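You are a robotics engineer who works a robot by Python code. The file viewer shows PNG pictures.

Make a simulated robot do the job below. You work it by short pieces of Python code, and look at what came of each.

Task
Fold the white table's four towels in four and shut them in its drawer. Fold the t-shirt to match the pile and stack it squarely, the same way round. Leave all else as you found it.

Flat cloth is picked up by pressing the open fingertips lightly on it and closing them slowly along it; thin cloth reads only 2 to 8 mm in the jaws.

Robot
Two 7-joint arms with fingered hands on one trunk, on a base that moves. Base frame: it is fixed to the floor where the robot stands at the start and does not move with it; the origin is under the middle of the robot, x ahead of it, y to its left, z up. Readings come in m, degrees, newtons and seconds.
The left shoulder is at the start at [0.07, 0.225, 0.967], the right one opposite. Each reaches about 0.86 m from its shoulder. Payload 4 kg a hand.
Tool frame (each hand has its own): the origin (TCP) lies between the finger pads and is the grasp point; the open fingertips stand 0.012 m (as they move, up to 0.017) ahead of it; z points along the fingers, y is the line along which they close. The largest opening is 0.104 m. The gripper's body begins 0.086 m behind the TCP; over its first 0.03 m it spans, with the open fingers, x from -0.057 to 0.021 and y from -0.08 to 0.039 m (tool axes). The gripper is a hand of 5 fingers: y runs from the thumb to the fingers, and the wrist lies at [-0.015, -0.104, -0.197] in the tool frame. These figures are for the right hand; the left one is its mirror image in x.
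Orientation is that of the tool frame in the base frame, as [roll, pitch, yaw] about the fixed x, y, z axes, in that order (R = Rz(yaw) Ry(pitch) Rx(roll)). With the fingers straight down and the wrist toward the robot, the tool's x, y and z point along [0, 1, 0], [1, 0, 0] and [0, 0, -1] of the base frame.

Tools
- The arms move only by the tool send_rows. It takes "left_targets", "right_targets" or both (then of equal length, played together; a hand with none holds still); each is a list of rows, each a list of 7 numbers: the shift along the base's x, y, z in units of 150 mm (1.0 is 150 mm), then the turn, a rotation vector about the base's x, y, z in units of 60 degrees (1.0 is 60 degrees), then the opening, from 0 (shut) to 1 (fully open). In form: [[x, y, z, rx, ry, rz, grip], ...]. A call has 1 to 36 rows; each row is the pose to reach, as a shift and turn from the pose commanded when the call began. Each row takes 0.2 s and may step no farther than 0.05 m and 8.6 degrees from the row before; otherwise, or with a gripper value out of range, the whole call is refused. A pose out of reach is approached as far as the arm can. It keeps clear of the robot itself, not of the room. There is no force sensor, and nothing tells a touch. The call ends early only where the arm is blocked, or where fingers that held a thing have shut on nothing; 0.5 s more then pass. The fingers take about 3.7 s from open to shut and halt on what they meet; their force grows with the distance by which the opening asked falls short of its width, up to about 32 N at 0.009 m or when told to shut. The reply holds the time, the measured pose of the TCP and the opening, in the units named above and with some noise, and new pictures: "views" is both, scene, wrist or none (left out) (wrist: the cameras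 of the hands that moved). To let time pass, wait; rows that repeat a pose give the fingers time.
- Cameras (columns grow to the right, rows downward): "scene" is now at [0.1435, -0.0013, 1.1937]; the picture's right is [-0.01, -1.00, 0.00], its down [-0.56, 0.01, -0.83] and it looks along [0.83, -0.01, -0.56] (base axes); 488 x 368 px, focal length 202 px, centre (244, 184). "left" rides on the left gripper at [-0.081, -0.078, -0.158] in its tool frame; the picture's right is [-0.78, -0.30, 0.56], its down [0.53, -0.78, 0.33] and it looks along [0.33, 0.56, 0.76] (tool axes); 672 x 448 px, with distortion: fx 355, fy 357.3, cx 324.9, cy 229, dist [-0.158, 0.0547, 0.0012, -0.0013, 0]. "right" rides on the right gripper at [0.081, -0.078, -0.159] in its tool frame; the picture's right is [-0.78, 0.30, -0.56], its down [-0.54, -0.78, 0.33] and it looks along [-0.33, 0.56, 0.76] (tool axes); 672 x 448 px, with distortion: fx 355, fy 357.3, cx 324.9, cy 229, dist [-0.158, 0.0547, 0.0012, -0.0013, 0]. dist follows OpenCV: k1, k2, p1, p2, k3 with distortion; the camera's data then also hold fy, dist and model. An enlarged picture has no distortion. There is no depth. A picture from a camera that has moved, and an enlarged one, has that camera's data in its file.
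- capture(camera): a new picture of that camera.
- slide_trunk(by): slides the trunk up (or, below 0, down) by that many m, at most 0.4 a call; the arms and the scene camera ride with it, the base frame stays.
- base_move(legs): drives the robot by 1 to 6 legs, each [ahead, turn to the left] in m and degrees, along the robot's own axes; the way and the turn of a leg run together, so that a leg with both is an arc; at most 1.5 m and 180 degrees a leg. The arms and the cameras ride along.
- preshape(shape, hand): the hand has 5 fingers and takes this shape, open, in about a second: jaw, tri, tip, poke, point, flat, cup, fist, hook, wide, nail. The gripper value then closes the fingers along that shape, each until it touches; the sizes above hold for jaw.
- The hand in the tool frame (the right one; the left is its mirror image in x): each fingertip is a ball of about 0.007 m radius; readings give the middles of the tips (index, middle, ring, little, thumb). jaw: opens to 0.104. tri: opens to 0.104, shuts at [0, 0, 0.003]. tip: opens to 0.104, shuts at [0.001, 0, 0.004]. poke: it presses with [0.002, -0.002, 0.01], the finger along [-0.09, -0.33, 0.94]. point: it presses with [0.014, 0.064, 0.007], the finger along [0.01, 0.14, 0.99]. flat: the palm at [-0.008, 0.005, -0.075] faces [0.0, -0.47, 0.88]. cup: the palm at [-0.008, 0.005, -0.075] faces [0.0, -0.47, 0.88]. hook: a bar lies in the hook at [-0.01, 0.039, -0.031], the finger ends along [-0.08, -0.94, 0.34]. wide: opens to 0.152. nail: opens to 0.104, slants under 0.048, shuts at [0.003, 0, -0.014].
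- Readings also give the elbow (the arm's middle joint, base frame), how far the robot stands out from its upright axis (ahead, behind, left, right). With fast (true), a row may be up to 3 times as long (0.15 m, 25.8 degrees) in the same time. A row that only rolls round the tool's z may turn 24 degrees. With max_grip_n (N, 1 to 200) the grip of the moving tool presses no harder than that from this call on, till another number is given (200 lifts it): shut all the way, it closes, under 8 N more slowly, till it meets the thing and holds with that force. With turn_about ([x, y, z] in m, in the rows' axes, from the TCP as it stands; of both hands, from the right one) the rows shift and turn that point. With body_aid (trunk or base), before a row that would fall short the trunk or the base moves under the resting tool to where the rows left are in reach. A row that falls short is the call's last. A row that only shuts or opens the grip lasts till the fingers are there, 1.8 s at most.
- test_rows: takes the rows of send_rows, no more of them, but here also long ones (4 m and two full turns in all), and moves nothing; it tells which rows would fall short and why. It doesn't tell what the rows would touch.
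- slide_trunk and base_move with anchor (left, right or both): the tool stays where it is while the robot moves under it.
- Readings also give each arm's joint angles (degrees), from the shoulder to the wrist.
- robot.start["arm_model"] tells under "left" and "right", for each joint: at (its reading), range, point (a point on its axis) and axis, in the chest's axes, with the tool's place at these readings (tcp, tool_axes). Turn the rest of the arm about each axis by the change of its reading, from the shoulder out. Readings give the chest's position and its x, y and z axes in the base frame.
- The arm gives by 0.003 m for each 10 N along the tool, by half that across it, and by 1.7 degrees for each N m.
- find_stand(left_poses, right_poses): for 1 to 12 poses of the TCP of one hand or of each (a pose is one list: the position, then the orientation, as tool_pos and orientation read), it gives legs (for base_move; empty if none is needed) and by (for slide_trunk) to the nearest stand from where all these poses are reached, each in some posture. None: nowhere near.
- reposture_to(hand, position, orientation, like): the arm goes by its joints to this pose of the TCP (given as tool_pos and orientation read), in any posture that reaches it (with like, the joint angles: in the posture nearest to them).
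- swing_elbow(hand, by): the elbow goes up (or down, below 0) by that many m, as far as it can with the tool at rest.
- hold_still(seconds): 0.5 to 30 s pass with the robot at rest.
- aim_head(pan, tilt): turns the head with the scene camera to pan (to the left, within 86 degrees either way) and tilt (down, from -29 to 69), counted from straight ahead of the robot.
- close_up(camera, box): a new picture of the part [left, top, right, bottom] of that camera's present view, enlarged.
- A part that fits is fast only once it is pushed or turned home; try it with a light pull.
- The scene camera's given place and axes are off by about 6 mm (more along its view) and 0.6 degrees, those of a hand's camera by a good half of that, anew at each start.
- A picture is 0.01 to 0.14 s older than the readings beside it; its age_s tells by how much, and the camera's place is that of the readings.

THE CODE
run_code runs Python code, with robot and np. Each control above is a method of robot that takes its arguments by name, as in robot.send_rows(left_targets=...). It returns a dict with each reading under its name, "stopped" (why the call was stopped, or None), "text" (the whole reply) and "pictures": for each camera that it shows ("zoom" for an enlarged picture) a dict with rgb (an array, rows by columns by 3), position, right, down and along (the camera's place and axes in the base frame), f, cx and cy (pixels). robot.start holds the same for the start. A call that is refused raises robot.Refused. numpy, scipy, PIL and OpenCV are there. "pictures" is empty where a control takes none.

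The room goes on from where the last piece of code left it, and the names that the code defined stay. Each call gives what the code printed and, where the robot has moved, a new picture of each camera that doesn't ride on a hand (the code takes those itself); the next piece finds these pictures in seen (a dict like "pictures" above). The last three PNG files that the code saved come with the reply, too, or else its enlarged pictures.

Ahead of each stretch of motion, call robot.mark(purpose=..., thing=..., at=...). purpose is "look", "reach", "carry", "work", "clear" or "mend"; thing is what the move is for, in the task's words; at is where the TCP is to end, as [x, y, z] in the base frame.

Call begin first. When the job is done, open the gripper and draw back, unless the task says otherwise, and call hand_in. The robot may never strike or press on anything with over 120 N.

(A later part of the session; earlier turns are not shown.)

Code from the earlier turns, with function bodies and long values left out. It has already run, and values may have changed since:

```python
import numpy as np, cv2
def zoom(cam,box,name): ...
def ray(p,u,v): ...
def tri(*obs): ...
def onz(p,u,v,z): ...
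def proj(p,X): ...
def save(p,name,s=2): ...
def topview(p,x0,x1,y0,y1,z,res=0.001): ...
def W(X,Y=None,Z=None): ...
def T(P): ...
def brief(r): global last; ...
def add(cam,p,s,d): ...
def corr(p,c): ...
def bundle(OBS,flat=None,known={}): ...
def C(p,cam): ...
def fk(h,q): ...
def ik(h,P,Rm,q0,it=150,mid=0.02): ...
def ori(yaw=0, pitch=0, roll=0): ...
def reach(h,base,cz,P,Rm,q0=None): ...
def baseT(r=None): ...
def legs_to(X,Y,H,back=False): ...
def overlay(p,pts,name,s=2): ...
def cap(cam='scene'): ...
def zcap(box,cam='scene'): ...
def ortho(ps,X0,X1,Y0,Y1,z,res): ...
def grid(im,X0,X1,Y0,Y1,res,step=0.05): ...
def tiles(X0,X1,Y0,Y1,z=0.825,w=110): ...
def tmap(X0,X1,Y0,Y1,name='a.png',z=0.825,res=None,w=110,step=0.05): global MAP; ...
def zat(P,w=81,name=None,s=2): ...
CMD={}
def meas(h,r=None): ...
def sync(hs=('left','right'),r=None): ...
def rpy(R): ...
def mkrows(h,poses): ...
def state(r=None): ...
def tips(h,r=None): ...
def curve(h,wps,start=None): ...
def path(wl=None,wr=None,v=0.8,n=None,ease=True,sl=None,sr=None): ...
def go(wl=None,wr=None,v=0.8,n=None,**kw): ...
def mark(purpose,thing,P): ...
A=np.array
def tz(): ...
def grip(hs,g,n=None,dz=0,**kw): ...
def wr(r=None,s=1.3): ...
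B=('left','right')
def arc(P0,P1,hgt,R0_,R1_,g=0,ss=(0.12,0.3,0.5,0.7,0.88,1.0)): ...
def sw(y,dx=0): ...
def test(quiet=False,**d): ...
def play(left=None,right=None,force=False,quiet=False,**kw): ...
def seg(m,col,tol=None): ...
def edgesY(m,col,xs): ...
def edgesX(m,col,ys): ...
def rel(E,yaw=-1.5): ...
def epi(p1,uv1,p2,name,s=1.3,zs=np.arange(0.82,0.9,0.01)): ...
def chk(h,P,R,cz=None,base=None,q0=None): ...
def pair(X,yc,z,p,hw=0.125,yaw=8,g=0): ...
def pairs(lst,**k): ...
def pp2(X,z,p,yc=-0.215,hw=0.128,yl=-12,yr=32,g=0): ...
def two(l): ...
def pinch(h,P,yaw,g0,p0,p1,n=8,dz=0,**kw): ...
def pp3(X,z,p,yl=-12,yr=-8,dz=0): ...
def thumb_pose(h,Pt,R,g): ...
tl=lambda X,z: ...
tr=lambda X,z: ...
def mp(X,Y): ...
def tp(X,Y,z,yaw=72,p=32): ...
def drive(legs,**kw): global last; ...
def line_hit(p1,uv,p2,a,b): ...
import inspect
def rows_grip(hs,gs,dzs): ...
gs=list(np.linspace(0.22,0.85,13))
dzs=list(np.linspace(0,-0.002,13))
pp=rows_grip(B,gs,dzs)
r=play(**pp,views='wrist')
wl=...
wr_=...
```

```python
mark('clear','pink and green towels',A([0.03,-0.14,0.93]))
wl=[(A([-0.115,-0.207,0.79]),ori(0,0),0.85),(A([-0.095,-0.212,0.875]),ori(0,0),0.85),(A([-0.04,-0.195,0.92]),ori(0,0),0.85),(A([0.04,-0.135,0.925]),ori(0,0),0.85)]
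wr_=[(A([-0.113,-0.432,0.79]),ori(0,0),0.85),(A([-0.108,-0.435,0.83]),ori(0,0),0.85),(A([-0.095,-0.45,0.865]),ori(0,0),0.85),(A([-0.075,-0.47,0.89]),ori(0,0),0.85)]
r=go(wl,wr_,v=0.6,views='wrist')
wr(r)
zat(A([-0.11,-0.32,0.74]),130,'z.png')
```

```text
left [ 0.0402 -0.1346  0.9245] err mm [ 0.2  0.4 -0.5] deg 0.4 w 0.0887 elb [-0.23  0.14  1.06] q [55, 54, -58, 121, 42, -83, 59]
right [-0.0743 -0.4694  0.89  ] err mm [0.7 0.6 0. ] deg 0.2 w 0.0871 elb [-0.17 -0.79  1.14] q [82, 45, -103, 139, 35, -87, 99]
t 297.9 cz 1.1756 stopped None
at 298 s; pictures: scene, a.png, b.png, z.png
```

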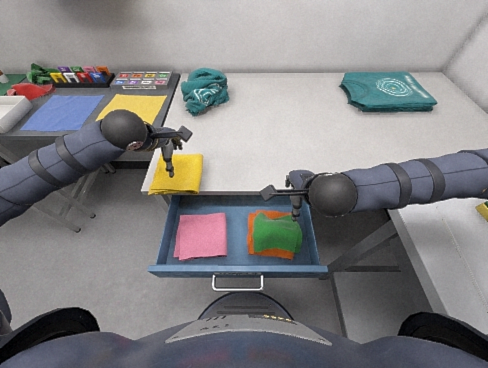

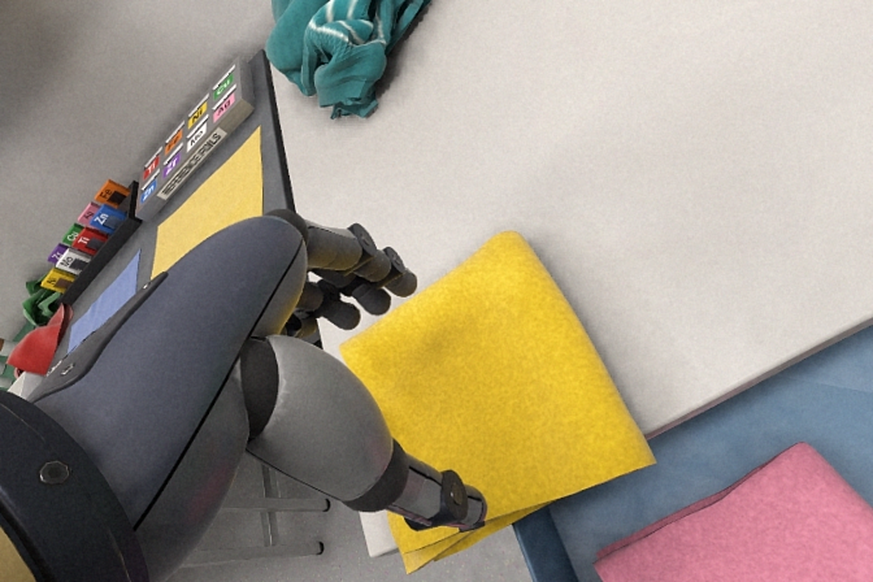

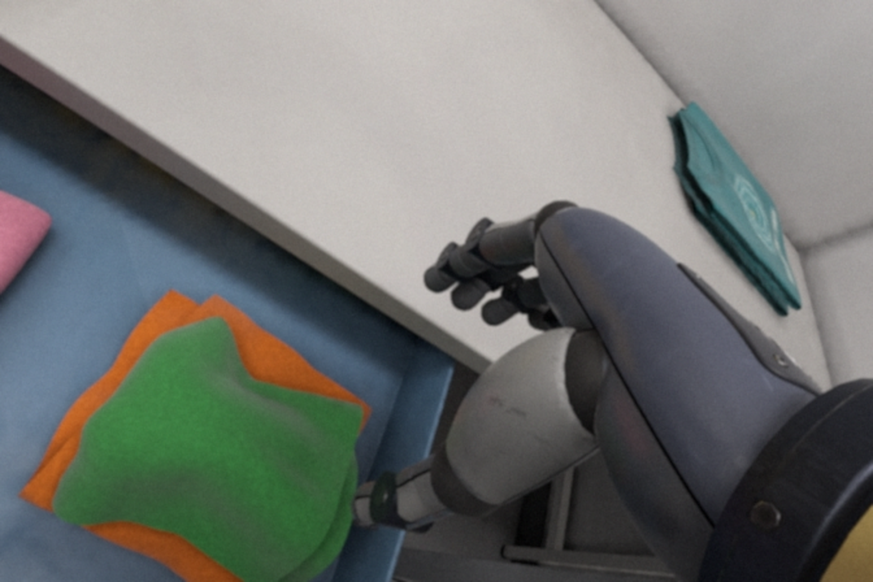

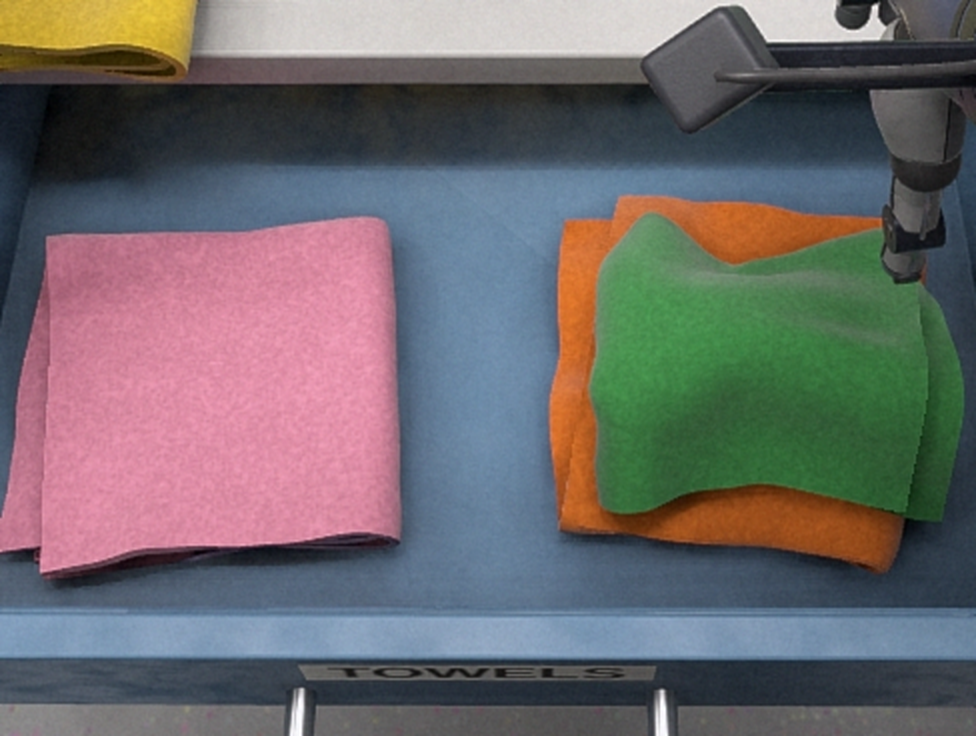

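```python
mark('mend','green towel',A([-0.115,-0.438,0.755]))
wr_=[(A([-0.10,-0.45,0.85]),ori(0,0),0.45),(A([-0.114,-0.438,0.81]),ori(0,0),0.12)]
r=go(None,wr_,n=9,views='wrist')
save(r['pictures']['right'],'a.png',1.3)
r=go(None,[(A([-0.114,-0.438,0.758]),ori(0,0),0.12)],n=8,views='wrist')
save(r['pictures']['right'],'b.png',1.3)
zat(A([-0.11,-0.40,0.74]),110,'z.png')
```

```text
left [ 0.0401 -0.1348  0.9251] err mm [0.1 0.2 0.1] deg 0.3 w 0.0887 elb [-0.23  0.14  1.06] q [55, 54, -58, 121, 42, -83, 59]
right [-0.1132 -0.4379  0.8097] err mm [ 0.8  0.1 -0.3] deg 0.1 w 0.0175 elb [-0.15 -0.75  1.07] q [70, 36, -112, 135, 19, -91, 109]
t 300.2 cz 1.1755 stopped None
left [ 0.0398 -0.1347  0.9249] err mm [-0.2  0.3 -0.1] deg 0.3 w 0.0887 elb [-0.23  0.14  1.06] q [55, 54, -59, 121, 42, -83, 59]
right [-0.113  -0.4378  0.7612] err mm [1.  0.2 3.2] deg 0.4 w 0.0134 elb [-0.16 -0.74  1.05] q [65, 34, -116, 129, 12, -87, 111]
t 302.3 cz 1.1761 stopped None
at 302 s; pictures: scene, a.png, b.png, z.png
```

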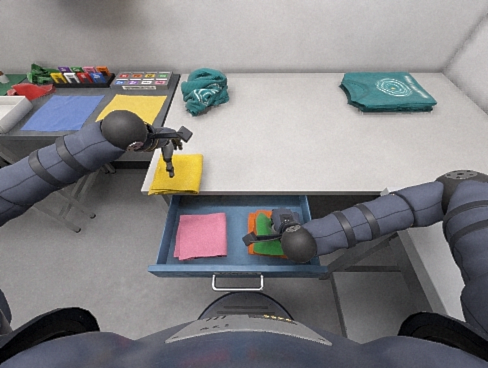

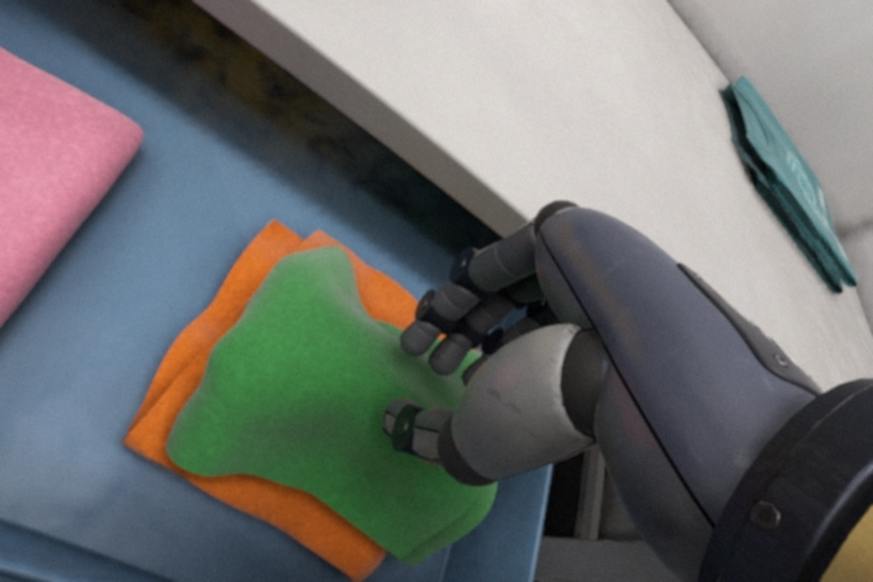

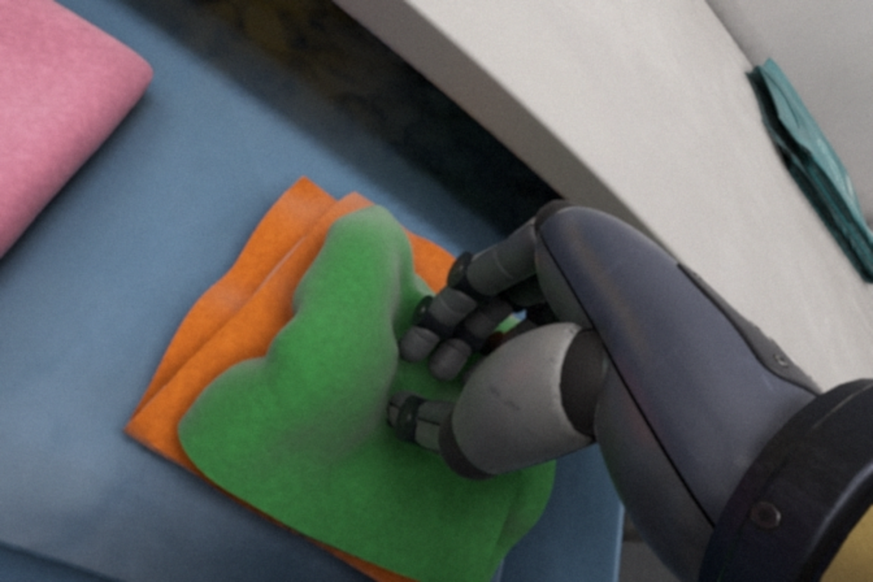

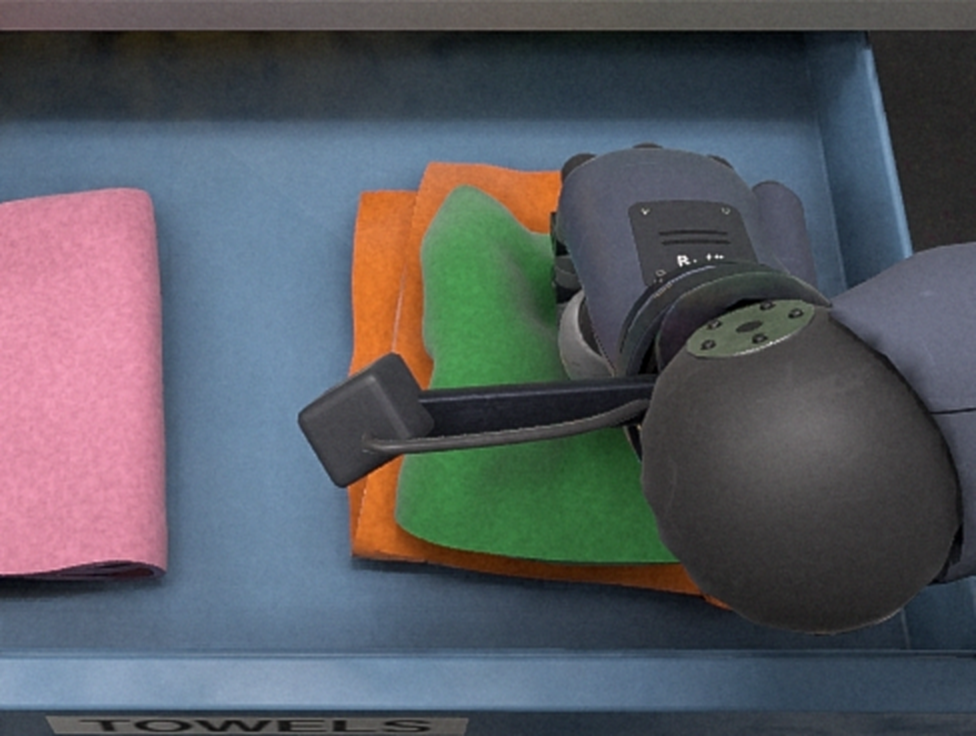

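```python
gs=list(np.linspace(0.12,0.9,13)); dzs=[-0.004,-0.007]+[-0.008]*11
P0,R0_,_=CMD['right']
rows=[(P0+A([0.012*i/12,0,dz]),R0_,g) for i,(g,dz) in enumerate(zip(gs,dzs))]
r=play(right=rows,views='wrist')
save(r['pictures']['right'],'a.png',1.3)
zat(A([-0.11,-0.40,0.74]),110,'z.png')
```

```text
left [ 0.0403 -0.1345  0.9247] err mm [ 0.3  0.5 -0.3] deg 0.4 w 0.0887 elb [-0.23  0.14  1.06] q [55, 54, -59, 121, 42, -83, 59]
right [-0.1005 -0.4375  0.7516] err mm [1.5 0.5 1.6] deg 0.2 w 0.0944 elb [-0.16 -0.74  1.05] q [65, 34, -115, 126, 13, -84, 109]
t 306.8 cz 1.176 stopped None
at 307 s; pictures: scene, a.png, z.png
```

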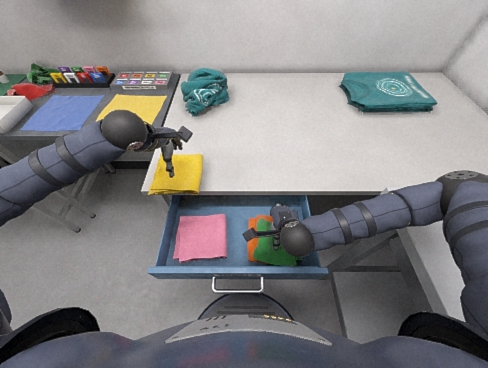

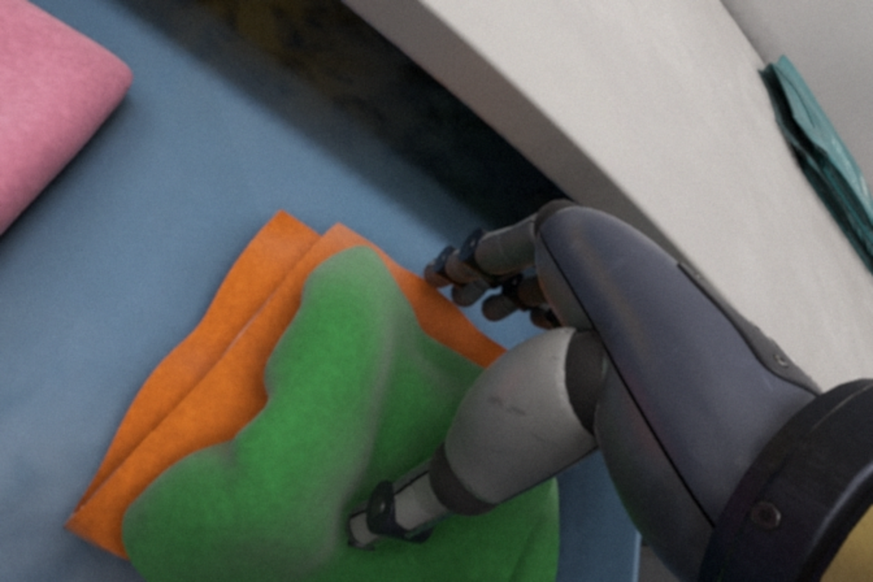

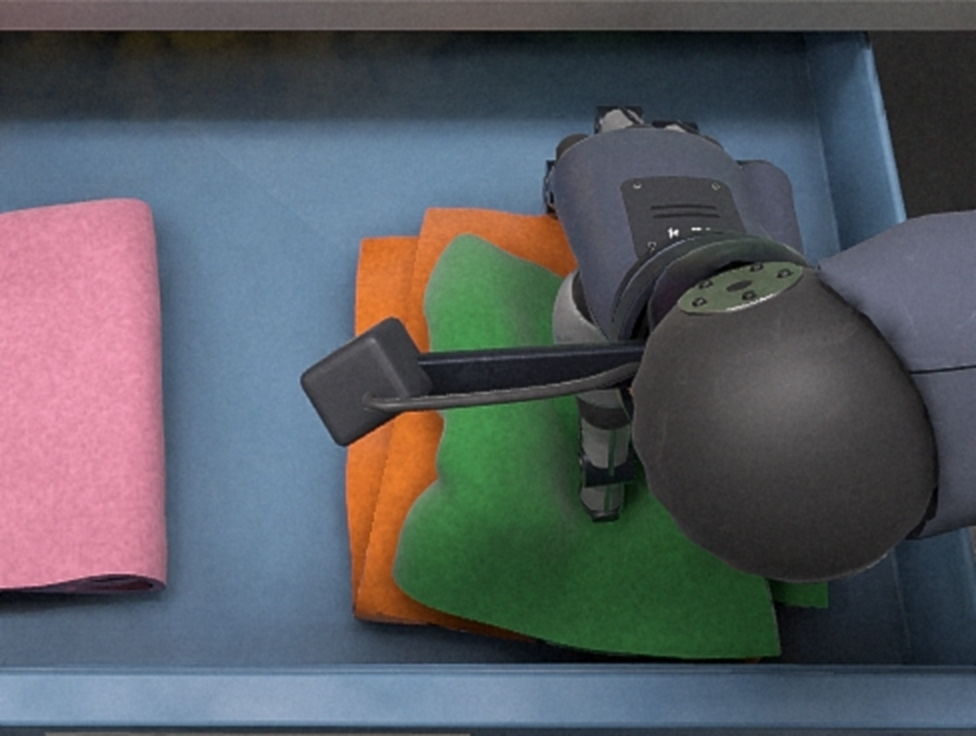

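```python
mark('mend','green towel',A([-0.075,-0.47,0.87]))
wr_=[(A([-0.10,-0.438,0.79]),ori(0,0),0.9),(A([-0.095,-0.45,0.85]),ori(0,0),0.9),(A([-0.075,-0.47,0.885]),ori(0,0),0.9)]
r=go(None,wr_,v=0.6,views='wrist')
save(r['pictures']['right'],'a.png',1.3)
zat(A([-0.12,-0.42,0.74]),90,'z.png')
m=tmap(-0.28,0.03,-0.58,-0.07,'m.png',z=0.74,step=0.025)
```

```text
left [ 0.0402 -0.1347  0.9249] err mm [ 0.2  0.3 -0.1] deg 0.4 w 0.0887 elb [-0.23  0.14  1.06] q [55, 54, -58, 121, 42, -83, 59]
right [-0.0752 -0.4705  0.8856] err mm [-0.2 -0.5  0.6] deg 0.2 w 0.0957 elb [-0.17 -0.79  1.14] q [82, 45, -104, 139, 34, -87, 100]
t 308.5 cz 1.1758 stopped None
at 308 s; pictures: scene, a.png, z.png, m.png
```

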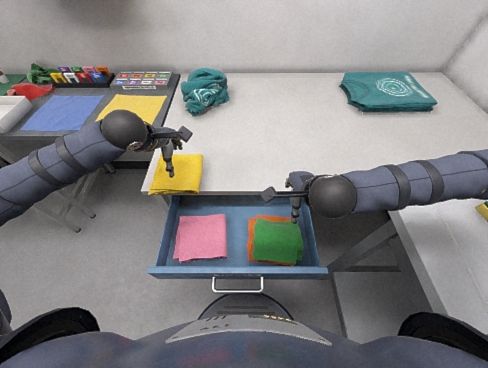

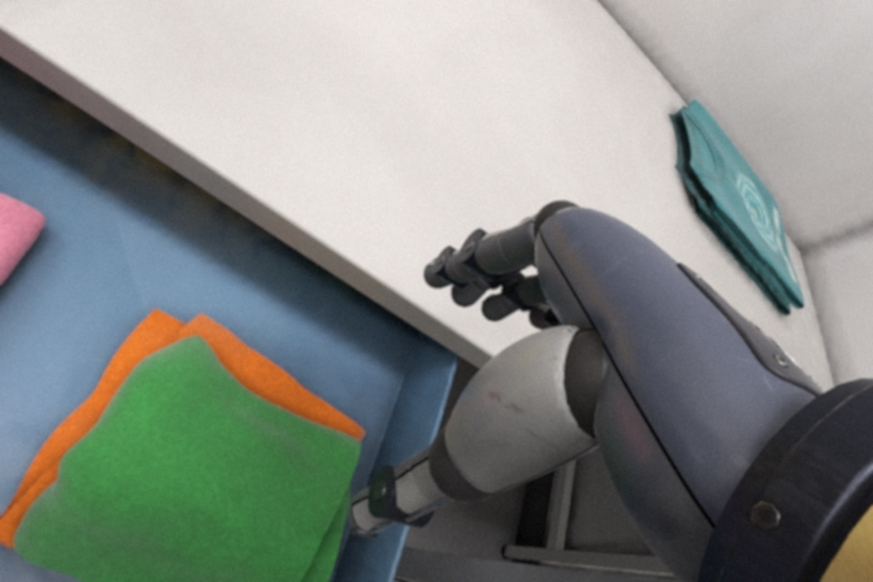

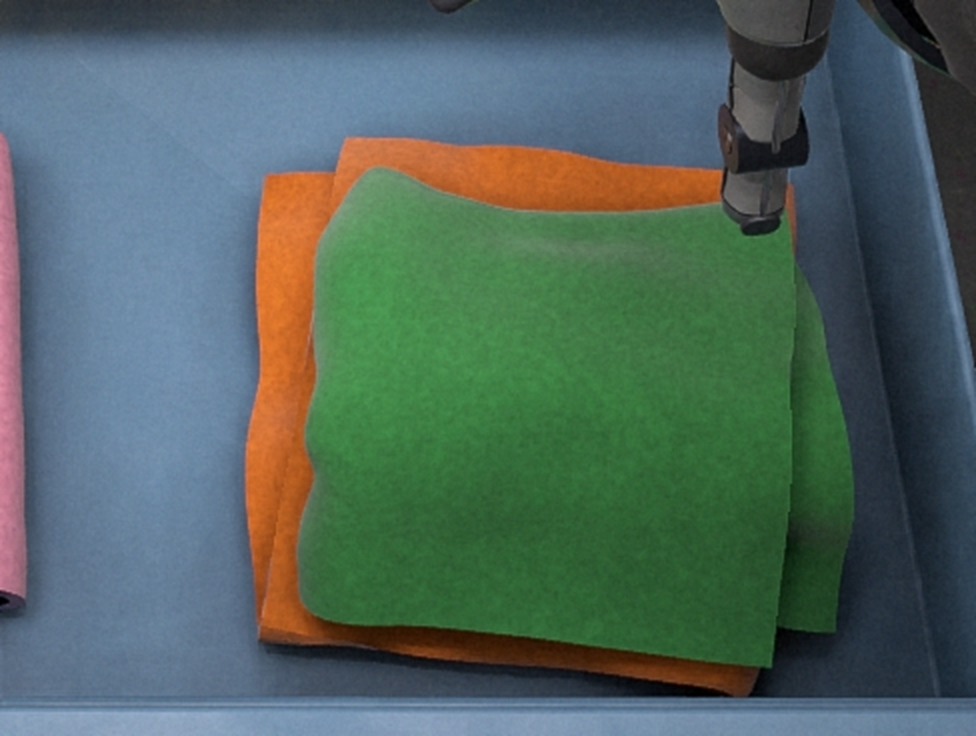

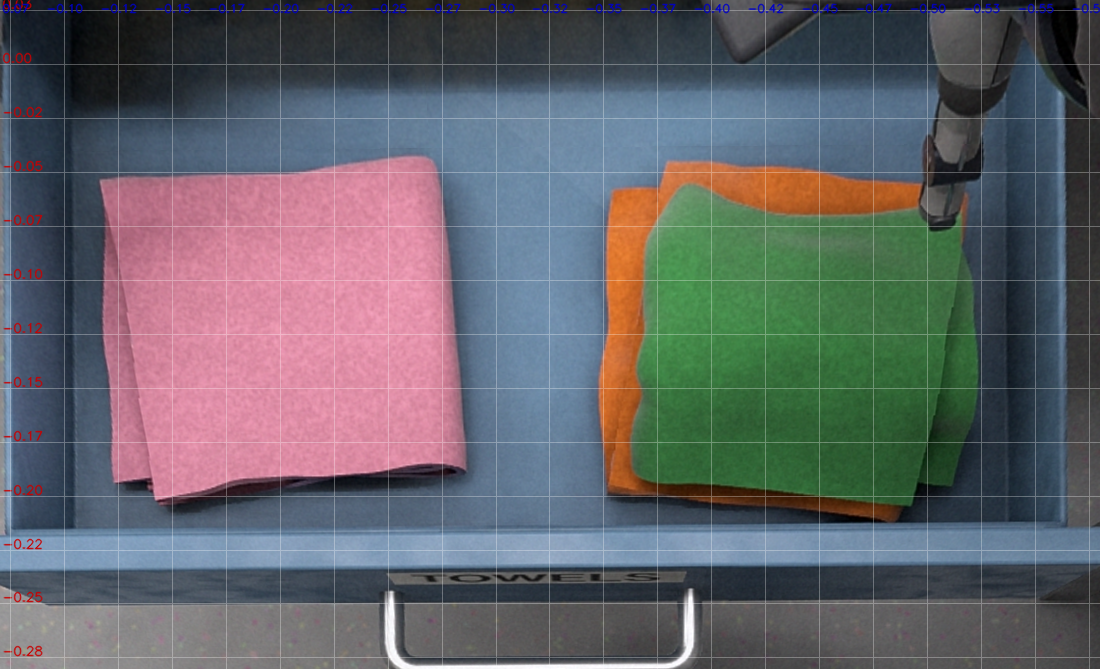

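```python
pl=cap('left'); save(pl,'a.png',1.5)
pz=zat(A([0.03,-0.115,0.83]),81,'z.png')
m=tmap(-0.06,0.19,-0.24,0.02,'m.png',z=0.83,step=0.02)
```

```text
at 308 s; pictures: a.png, z.png, m.png
```

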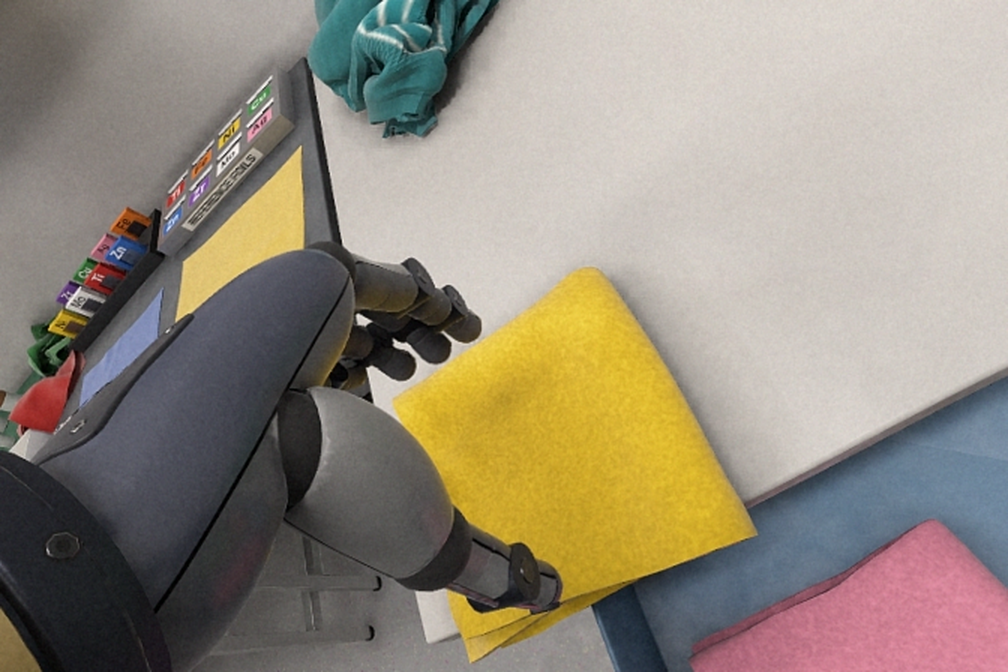

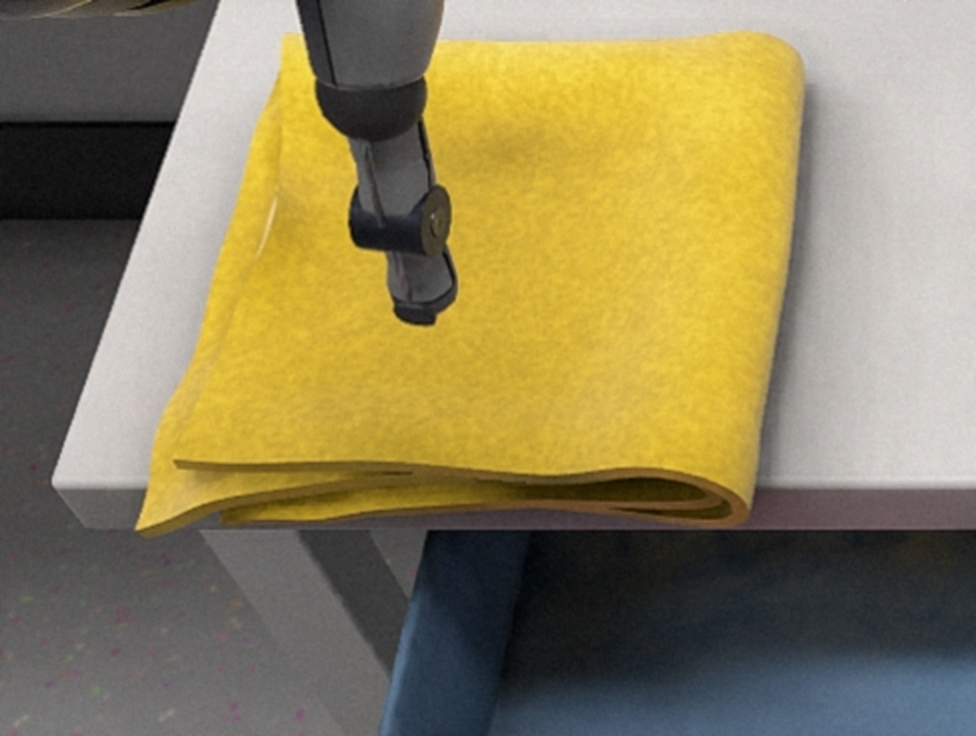

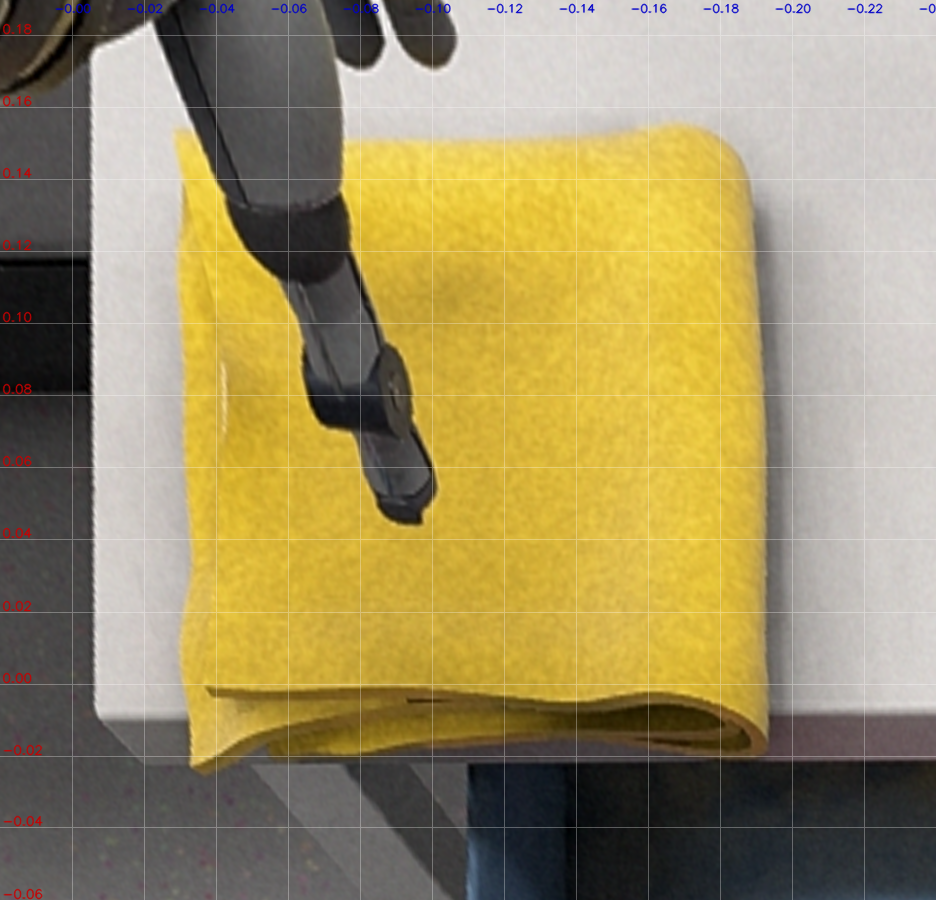

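```python
def finger_pose(Pf,R,g):
    return (A(Pf)-R[:,1]*(0.007+0.052*g)-R[:,2]*0.004,R,g)
R40=ori(0,40)
print(R40.round(2))
Pf=A([0.030,-0.114,0.8415])
mark('reach','yellow towel',finger_pose(Pf,R40,0.6)[0])
wl=[finger_pose(Pf+A([0.0,-0.005,0.06]),ori(0,28),0.68),finger_pose(Pf+A([-0.003,0,0.022]),R40,0.6),finger_pose(Pf,R40,0.6)]
r=go(wl,None,v=0.6,views='wrist')
print(tips('left'))
save(r['pictures']['left'],'a.png',1.3)
zat(A([0.0,-0.115,0.83]),81,'z.png')
```

```text
[[ 0.    0.77  0.64]
 [ 1.    0.    0.  ]
 [ 0.    0.64 -0.77]]
left [-0.0017 -0.1143  0.8197] err mm [ 0.1 -0.3 -0.3] deg 0.2 w 0.0628 elb [-0.34  0.16  1.01] q [18, 61, -69, 124, -46, -62, 103]
right [-0.0752 -0.4697  0.8846] err mm [-0.2  0.3 -0.4] deg 0.2 w 0.0957 elb [-0.17 -0.79  1.13] q [82, 45, -104, 139, 34, -87, 100]
t 311.0 cz 1.1751 stopped None
[[ 0.0302 -0.1202  0.8414]
 [ 0.0299 -0.1041  0.8416]
 [ 0.0282 -0.0863  0.8444]
 [ 0.0187 -0.073   0.8516]
 [-0.0296 -0.1139  0.7929]]
at 311 s; pictures: scene, a.png, z.png
```

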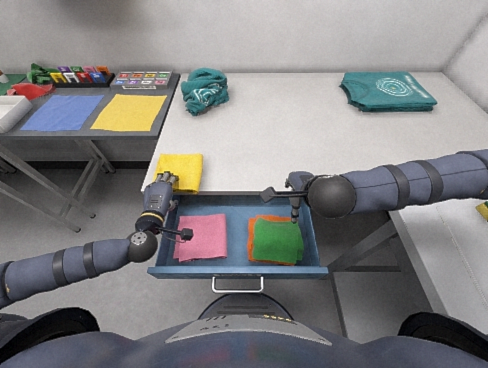

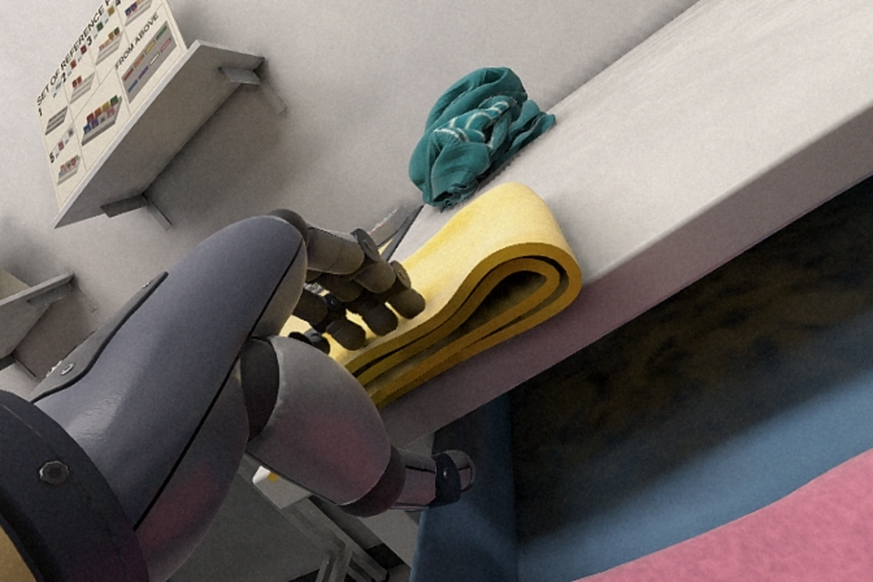

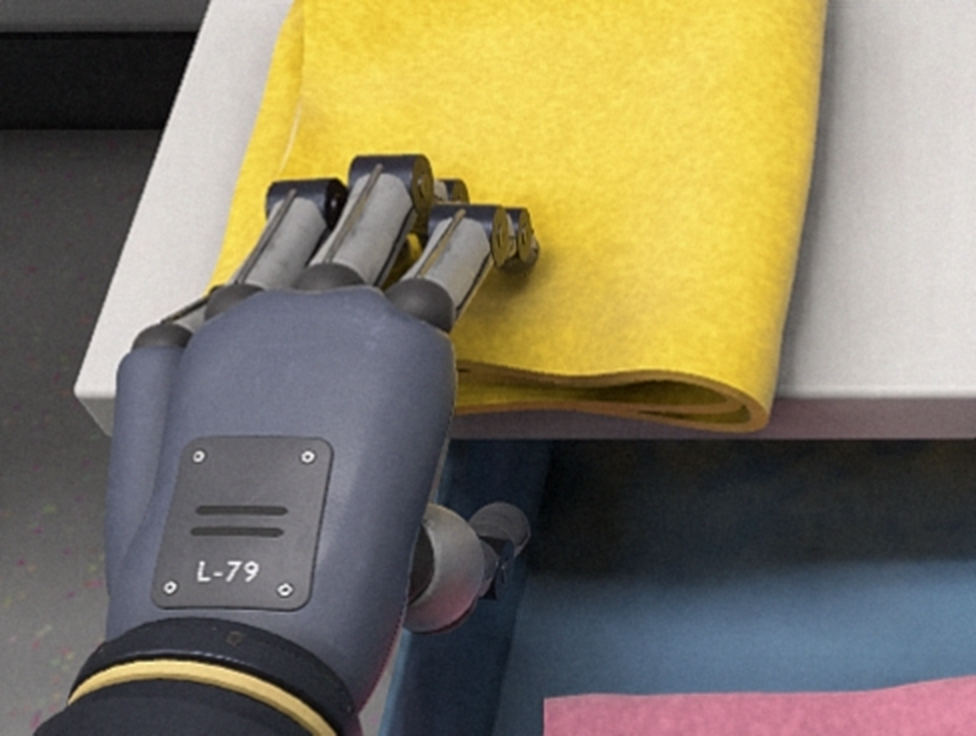

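```python
rows=[finger_pose([0.030,-0.114,0.8392],R40,0.6)]
for x,g in zip([0.024,0.016,0.009,0.004],[0.56,0.52,0.47,0.42]): rows.append(finger_pose([x,-0.114,0.8392],R40,g))
for g in [0.37,0.32,0.27,0.22,0.17,0.12]: rows.append(finger_pose([0.004,-0.114,0.841],R40,g))
Pend=rows[-1][0]
for g in [0.06,0,0]: rows.append((Pend+A([0,0,0.002]),R40,g))
r=play(left=rows,views='wrist',max_grip_n=14)
print(tips('left'))
save(r['pictures']['left'],'a.png',1.3)
zat(A([0.0,-0.115,0.83]),81,'z.png')
```

```text
left [-0.0081 -0.1135  0.8378] err mm [0.6 0.5 0.2] deg 0.3 w 0.0114 elb [-0.35  0.16  1.02] q [18, 63, -68, 127, -44, -64, 101]
right [-0.075  -0.4697  0.8845] err mm [-0.   0.3 -0.5] deg 0.2 w 0.0957 elb [-0.17 -0.79  1.13] q [82, 45, -104, 139, 34, -87, 100]
t 314.2 cz 1.1751 stopped None
[[ 0.0048 -0.1195  0.8437]
 [ 0.0036 -0.1019  0.8439]
 [-0.0016 -0.0858  0.8426]
 [-0.009  -0.0721  0.8531]
 [-0.0136 -0.1136  0.8319]]
at 314 s; pictures: scene, a.png, z.png
```

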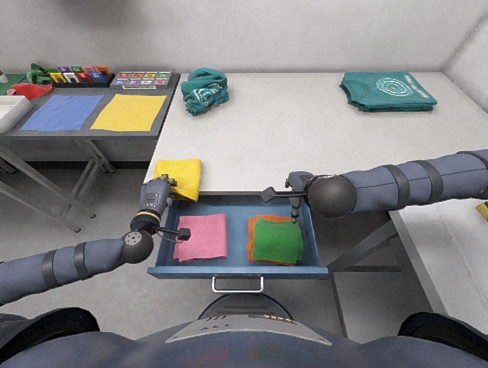

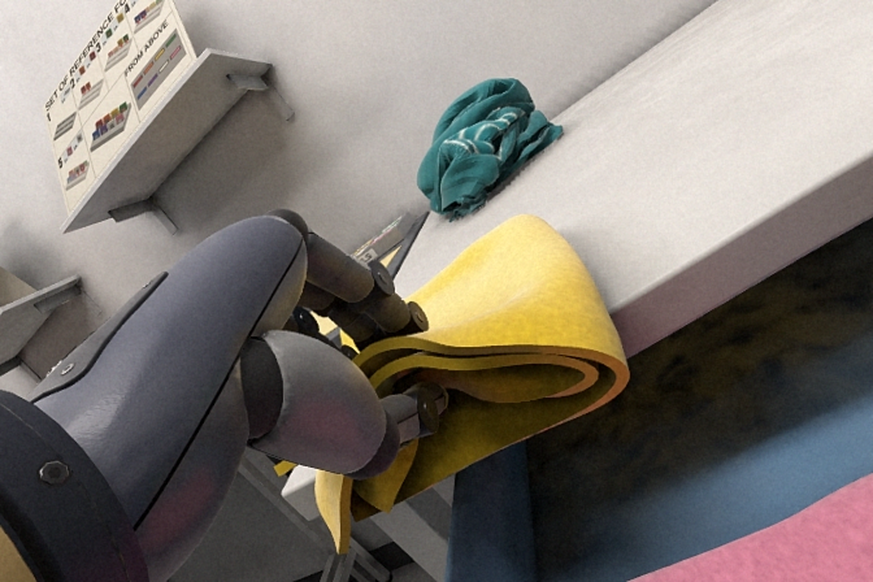

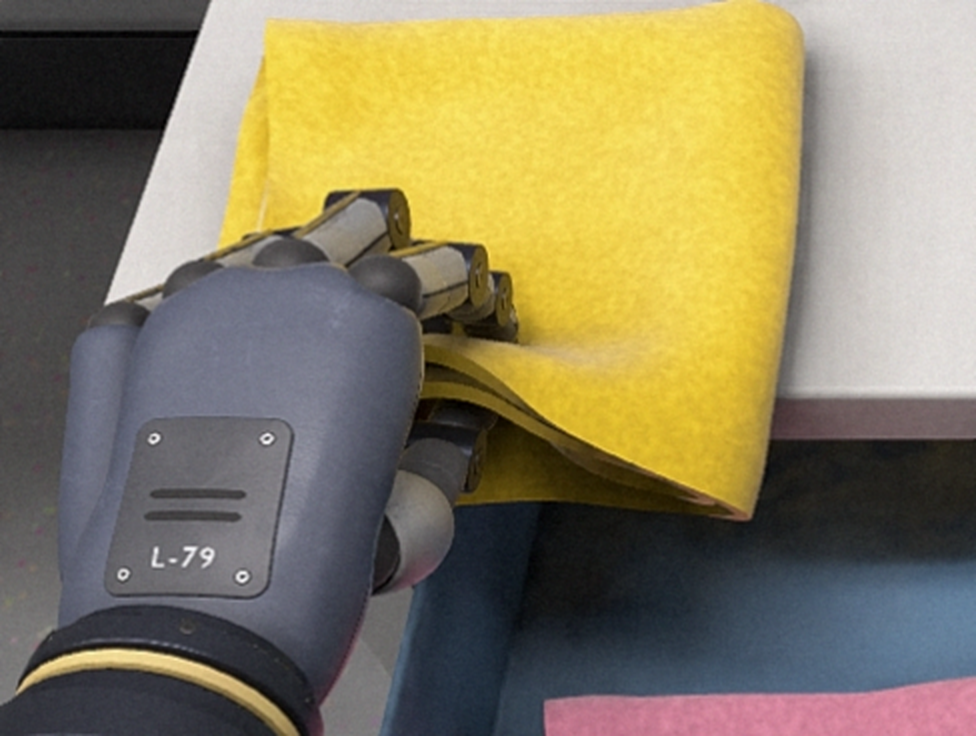

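```python
pl=cap('left'); save(pl,'a.png',1.3)
pz=zat(A([0.0,-0.115,0.83]),81,'z.png')
epi(pz,[(750/2,519/2),(600/2,502/2),(500/2,505/2)],pl,'e.png',zs=(0.79,0.80,0.81,0.82,0.83))
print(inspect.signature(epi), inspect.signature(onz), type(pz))
```

```text
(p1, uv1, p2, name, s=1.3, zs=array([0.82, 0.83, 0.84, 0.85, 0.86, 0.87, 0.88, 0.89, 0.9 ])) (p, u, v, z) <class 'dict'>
at 314 s; pictures: a.png, z.png, e.png
```

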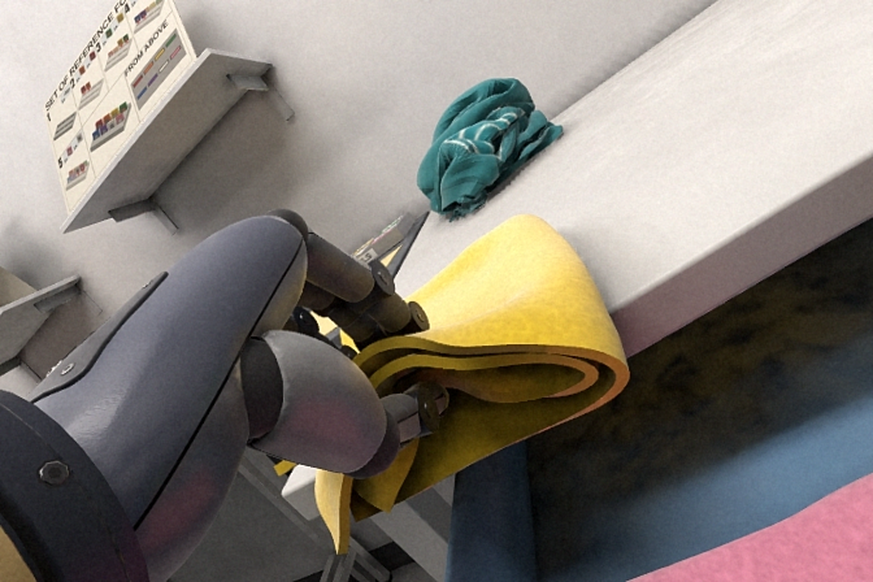

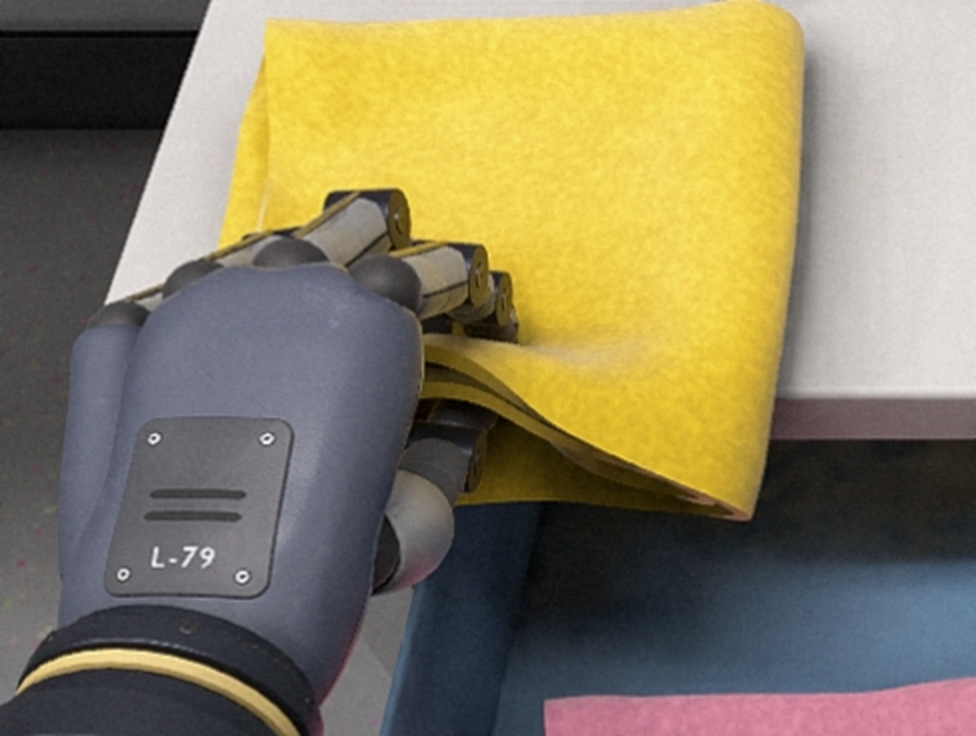

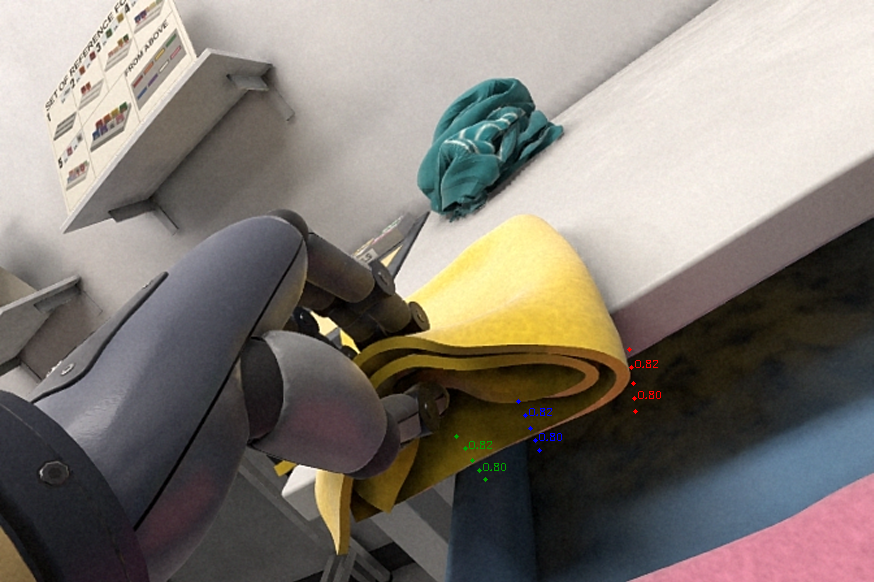

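```python
mark('mend','yellow towel',A([-0.004,-0.114,0.838]))
def thumb_at(Pt,R,g):
    return (A(Pt)+R[:,1]*(0.008+0.052*g)-R[:,2]*0.003,R,g)
rows=[]
for g,pz_ in zip([0.15,0.22,0.29,0.36,0.43,0.5,0.56,0.62],[0.843,0.843,0.843,0.844,0.845,0.846,0.848,0.849]):
    rows.append(finger_pose([0.004,-0.114,pz_],ori(0,40+ (g-0.15)/0.47*6),g))
R46=ori(0,46)
rows+= [thumb_at([-0.045,-0.114,0.790],R46,0.68),thumb_at([-0.032,-0.114,0.790],R46,0.7),thumb_at([-0.02,-0.114,0.791],R46,0.7),thumb_at([-0.015,-0.114,0.795],R46,0.68)]
r=play(left=rows,views='wrist')
print(tips('left'))
save(r['pictures']['left'],'a.png',1.3)
```

```text
left [ 0.0131 -0.1139  0.8282] err mm [ 0.1  0.1 -0.1] deg 0.2 w 0.0712 elb [-0.34  0.15  1.  ] q [18, 59, -69, 120, -53, -62, 107]
right [-0.0751 -0.4696  0.8845] err mm [-0.1  0.4 -0.5] deg 0.2 w 0.0957 elb [-0.17 -0.79  1.14] q [82, 45, -104, 139, 34, -87, 100]
t 317.3 cz 1.1758 stopped None
[[ 0.0461 -0.1203  0.856 ]
 [ 0.0456 -0.1026  0.8563]
 [ 0.0431 -0.0872  0.8592]
 [ 0.0355 -0.0719  0.8691]
 [-0.0151 -0.1144  0.7957]]
at 317 s; pictures: scene, a.png
```

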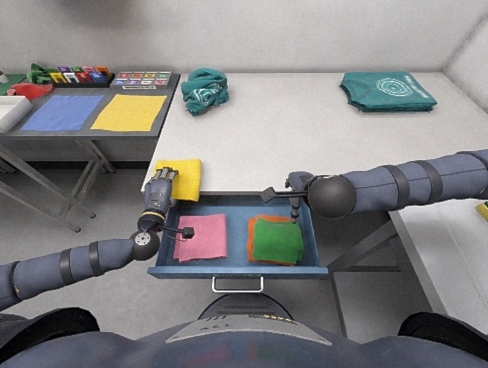

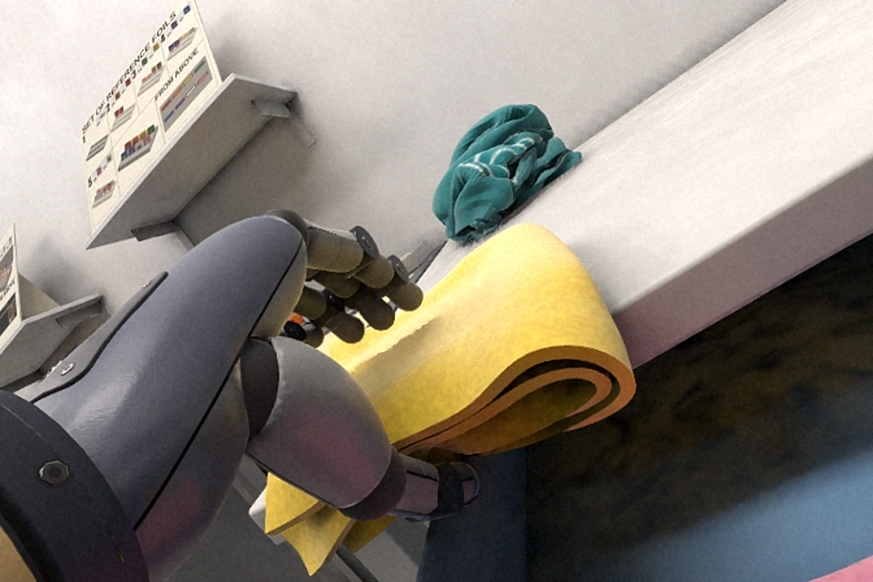

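```python
z=zcap([260,270,500,430],'left'); save(z,'a.png',1.5)
zat(A([-0.02,-0.125,0.82]),61,'z.png')
```

```text
at 317 s; pictures: a.png, z.png
```

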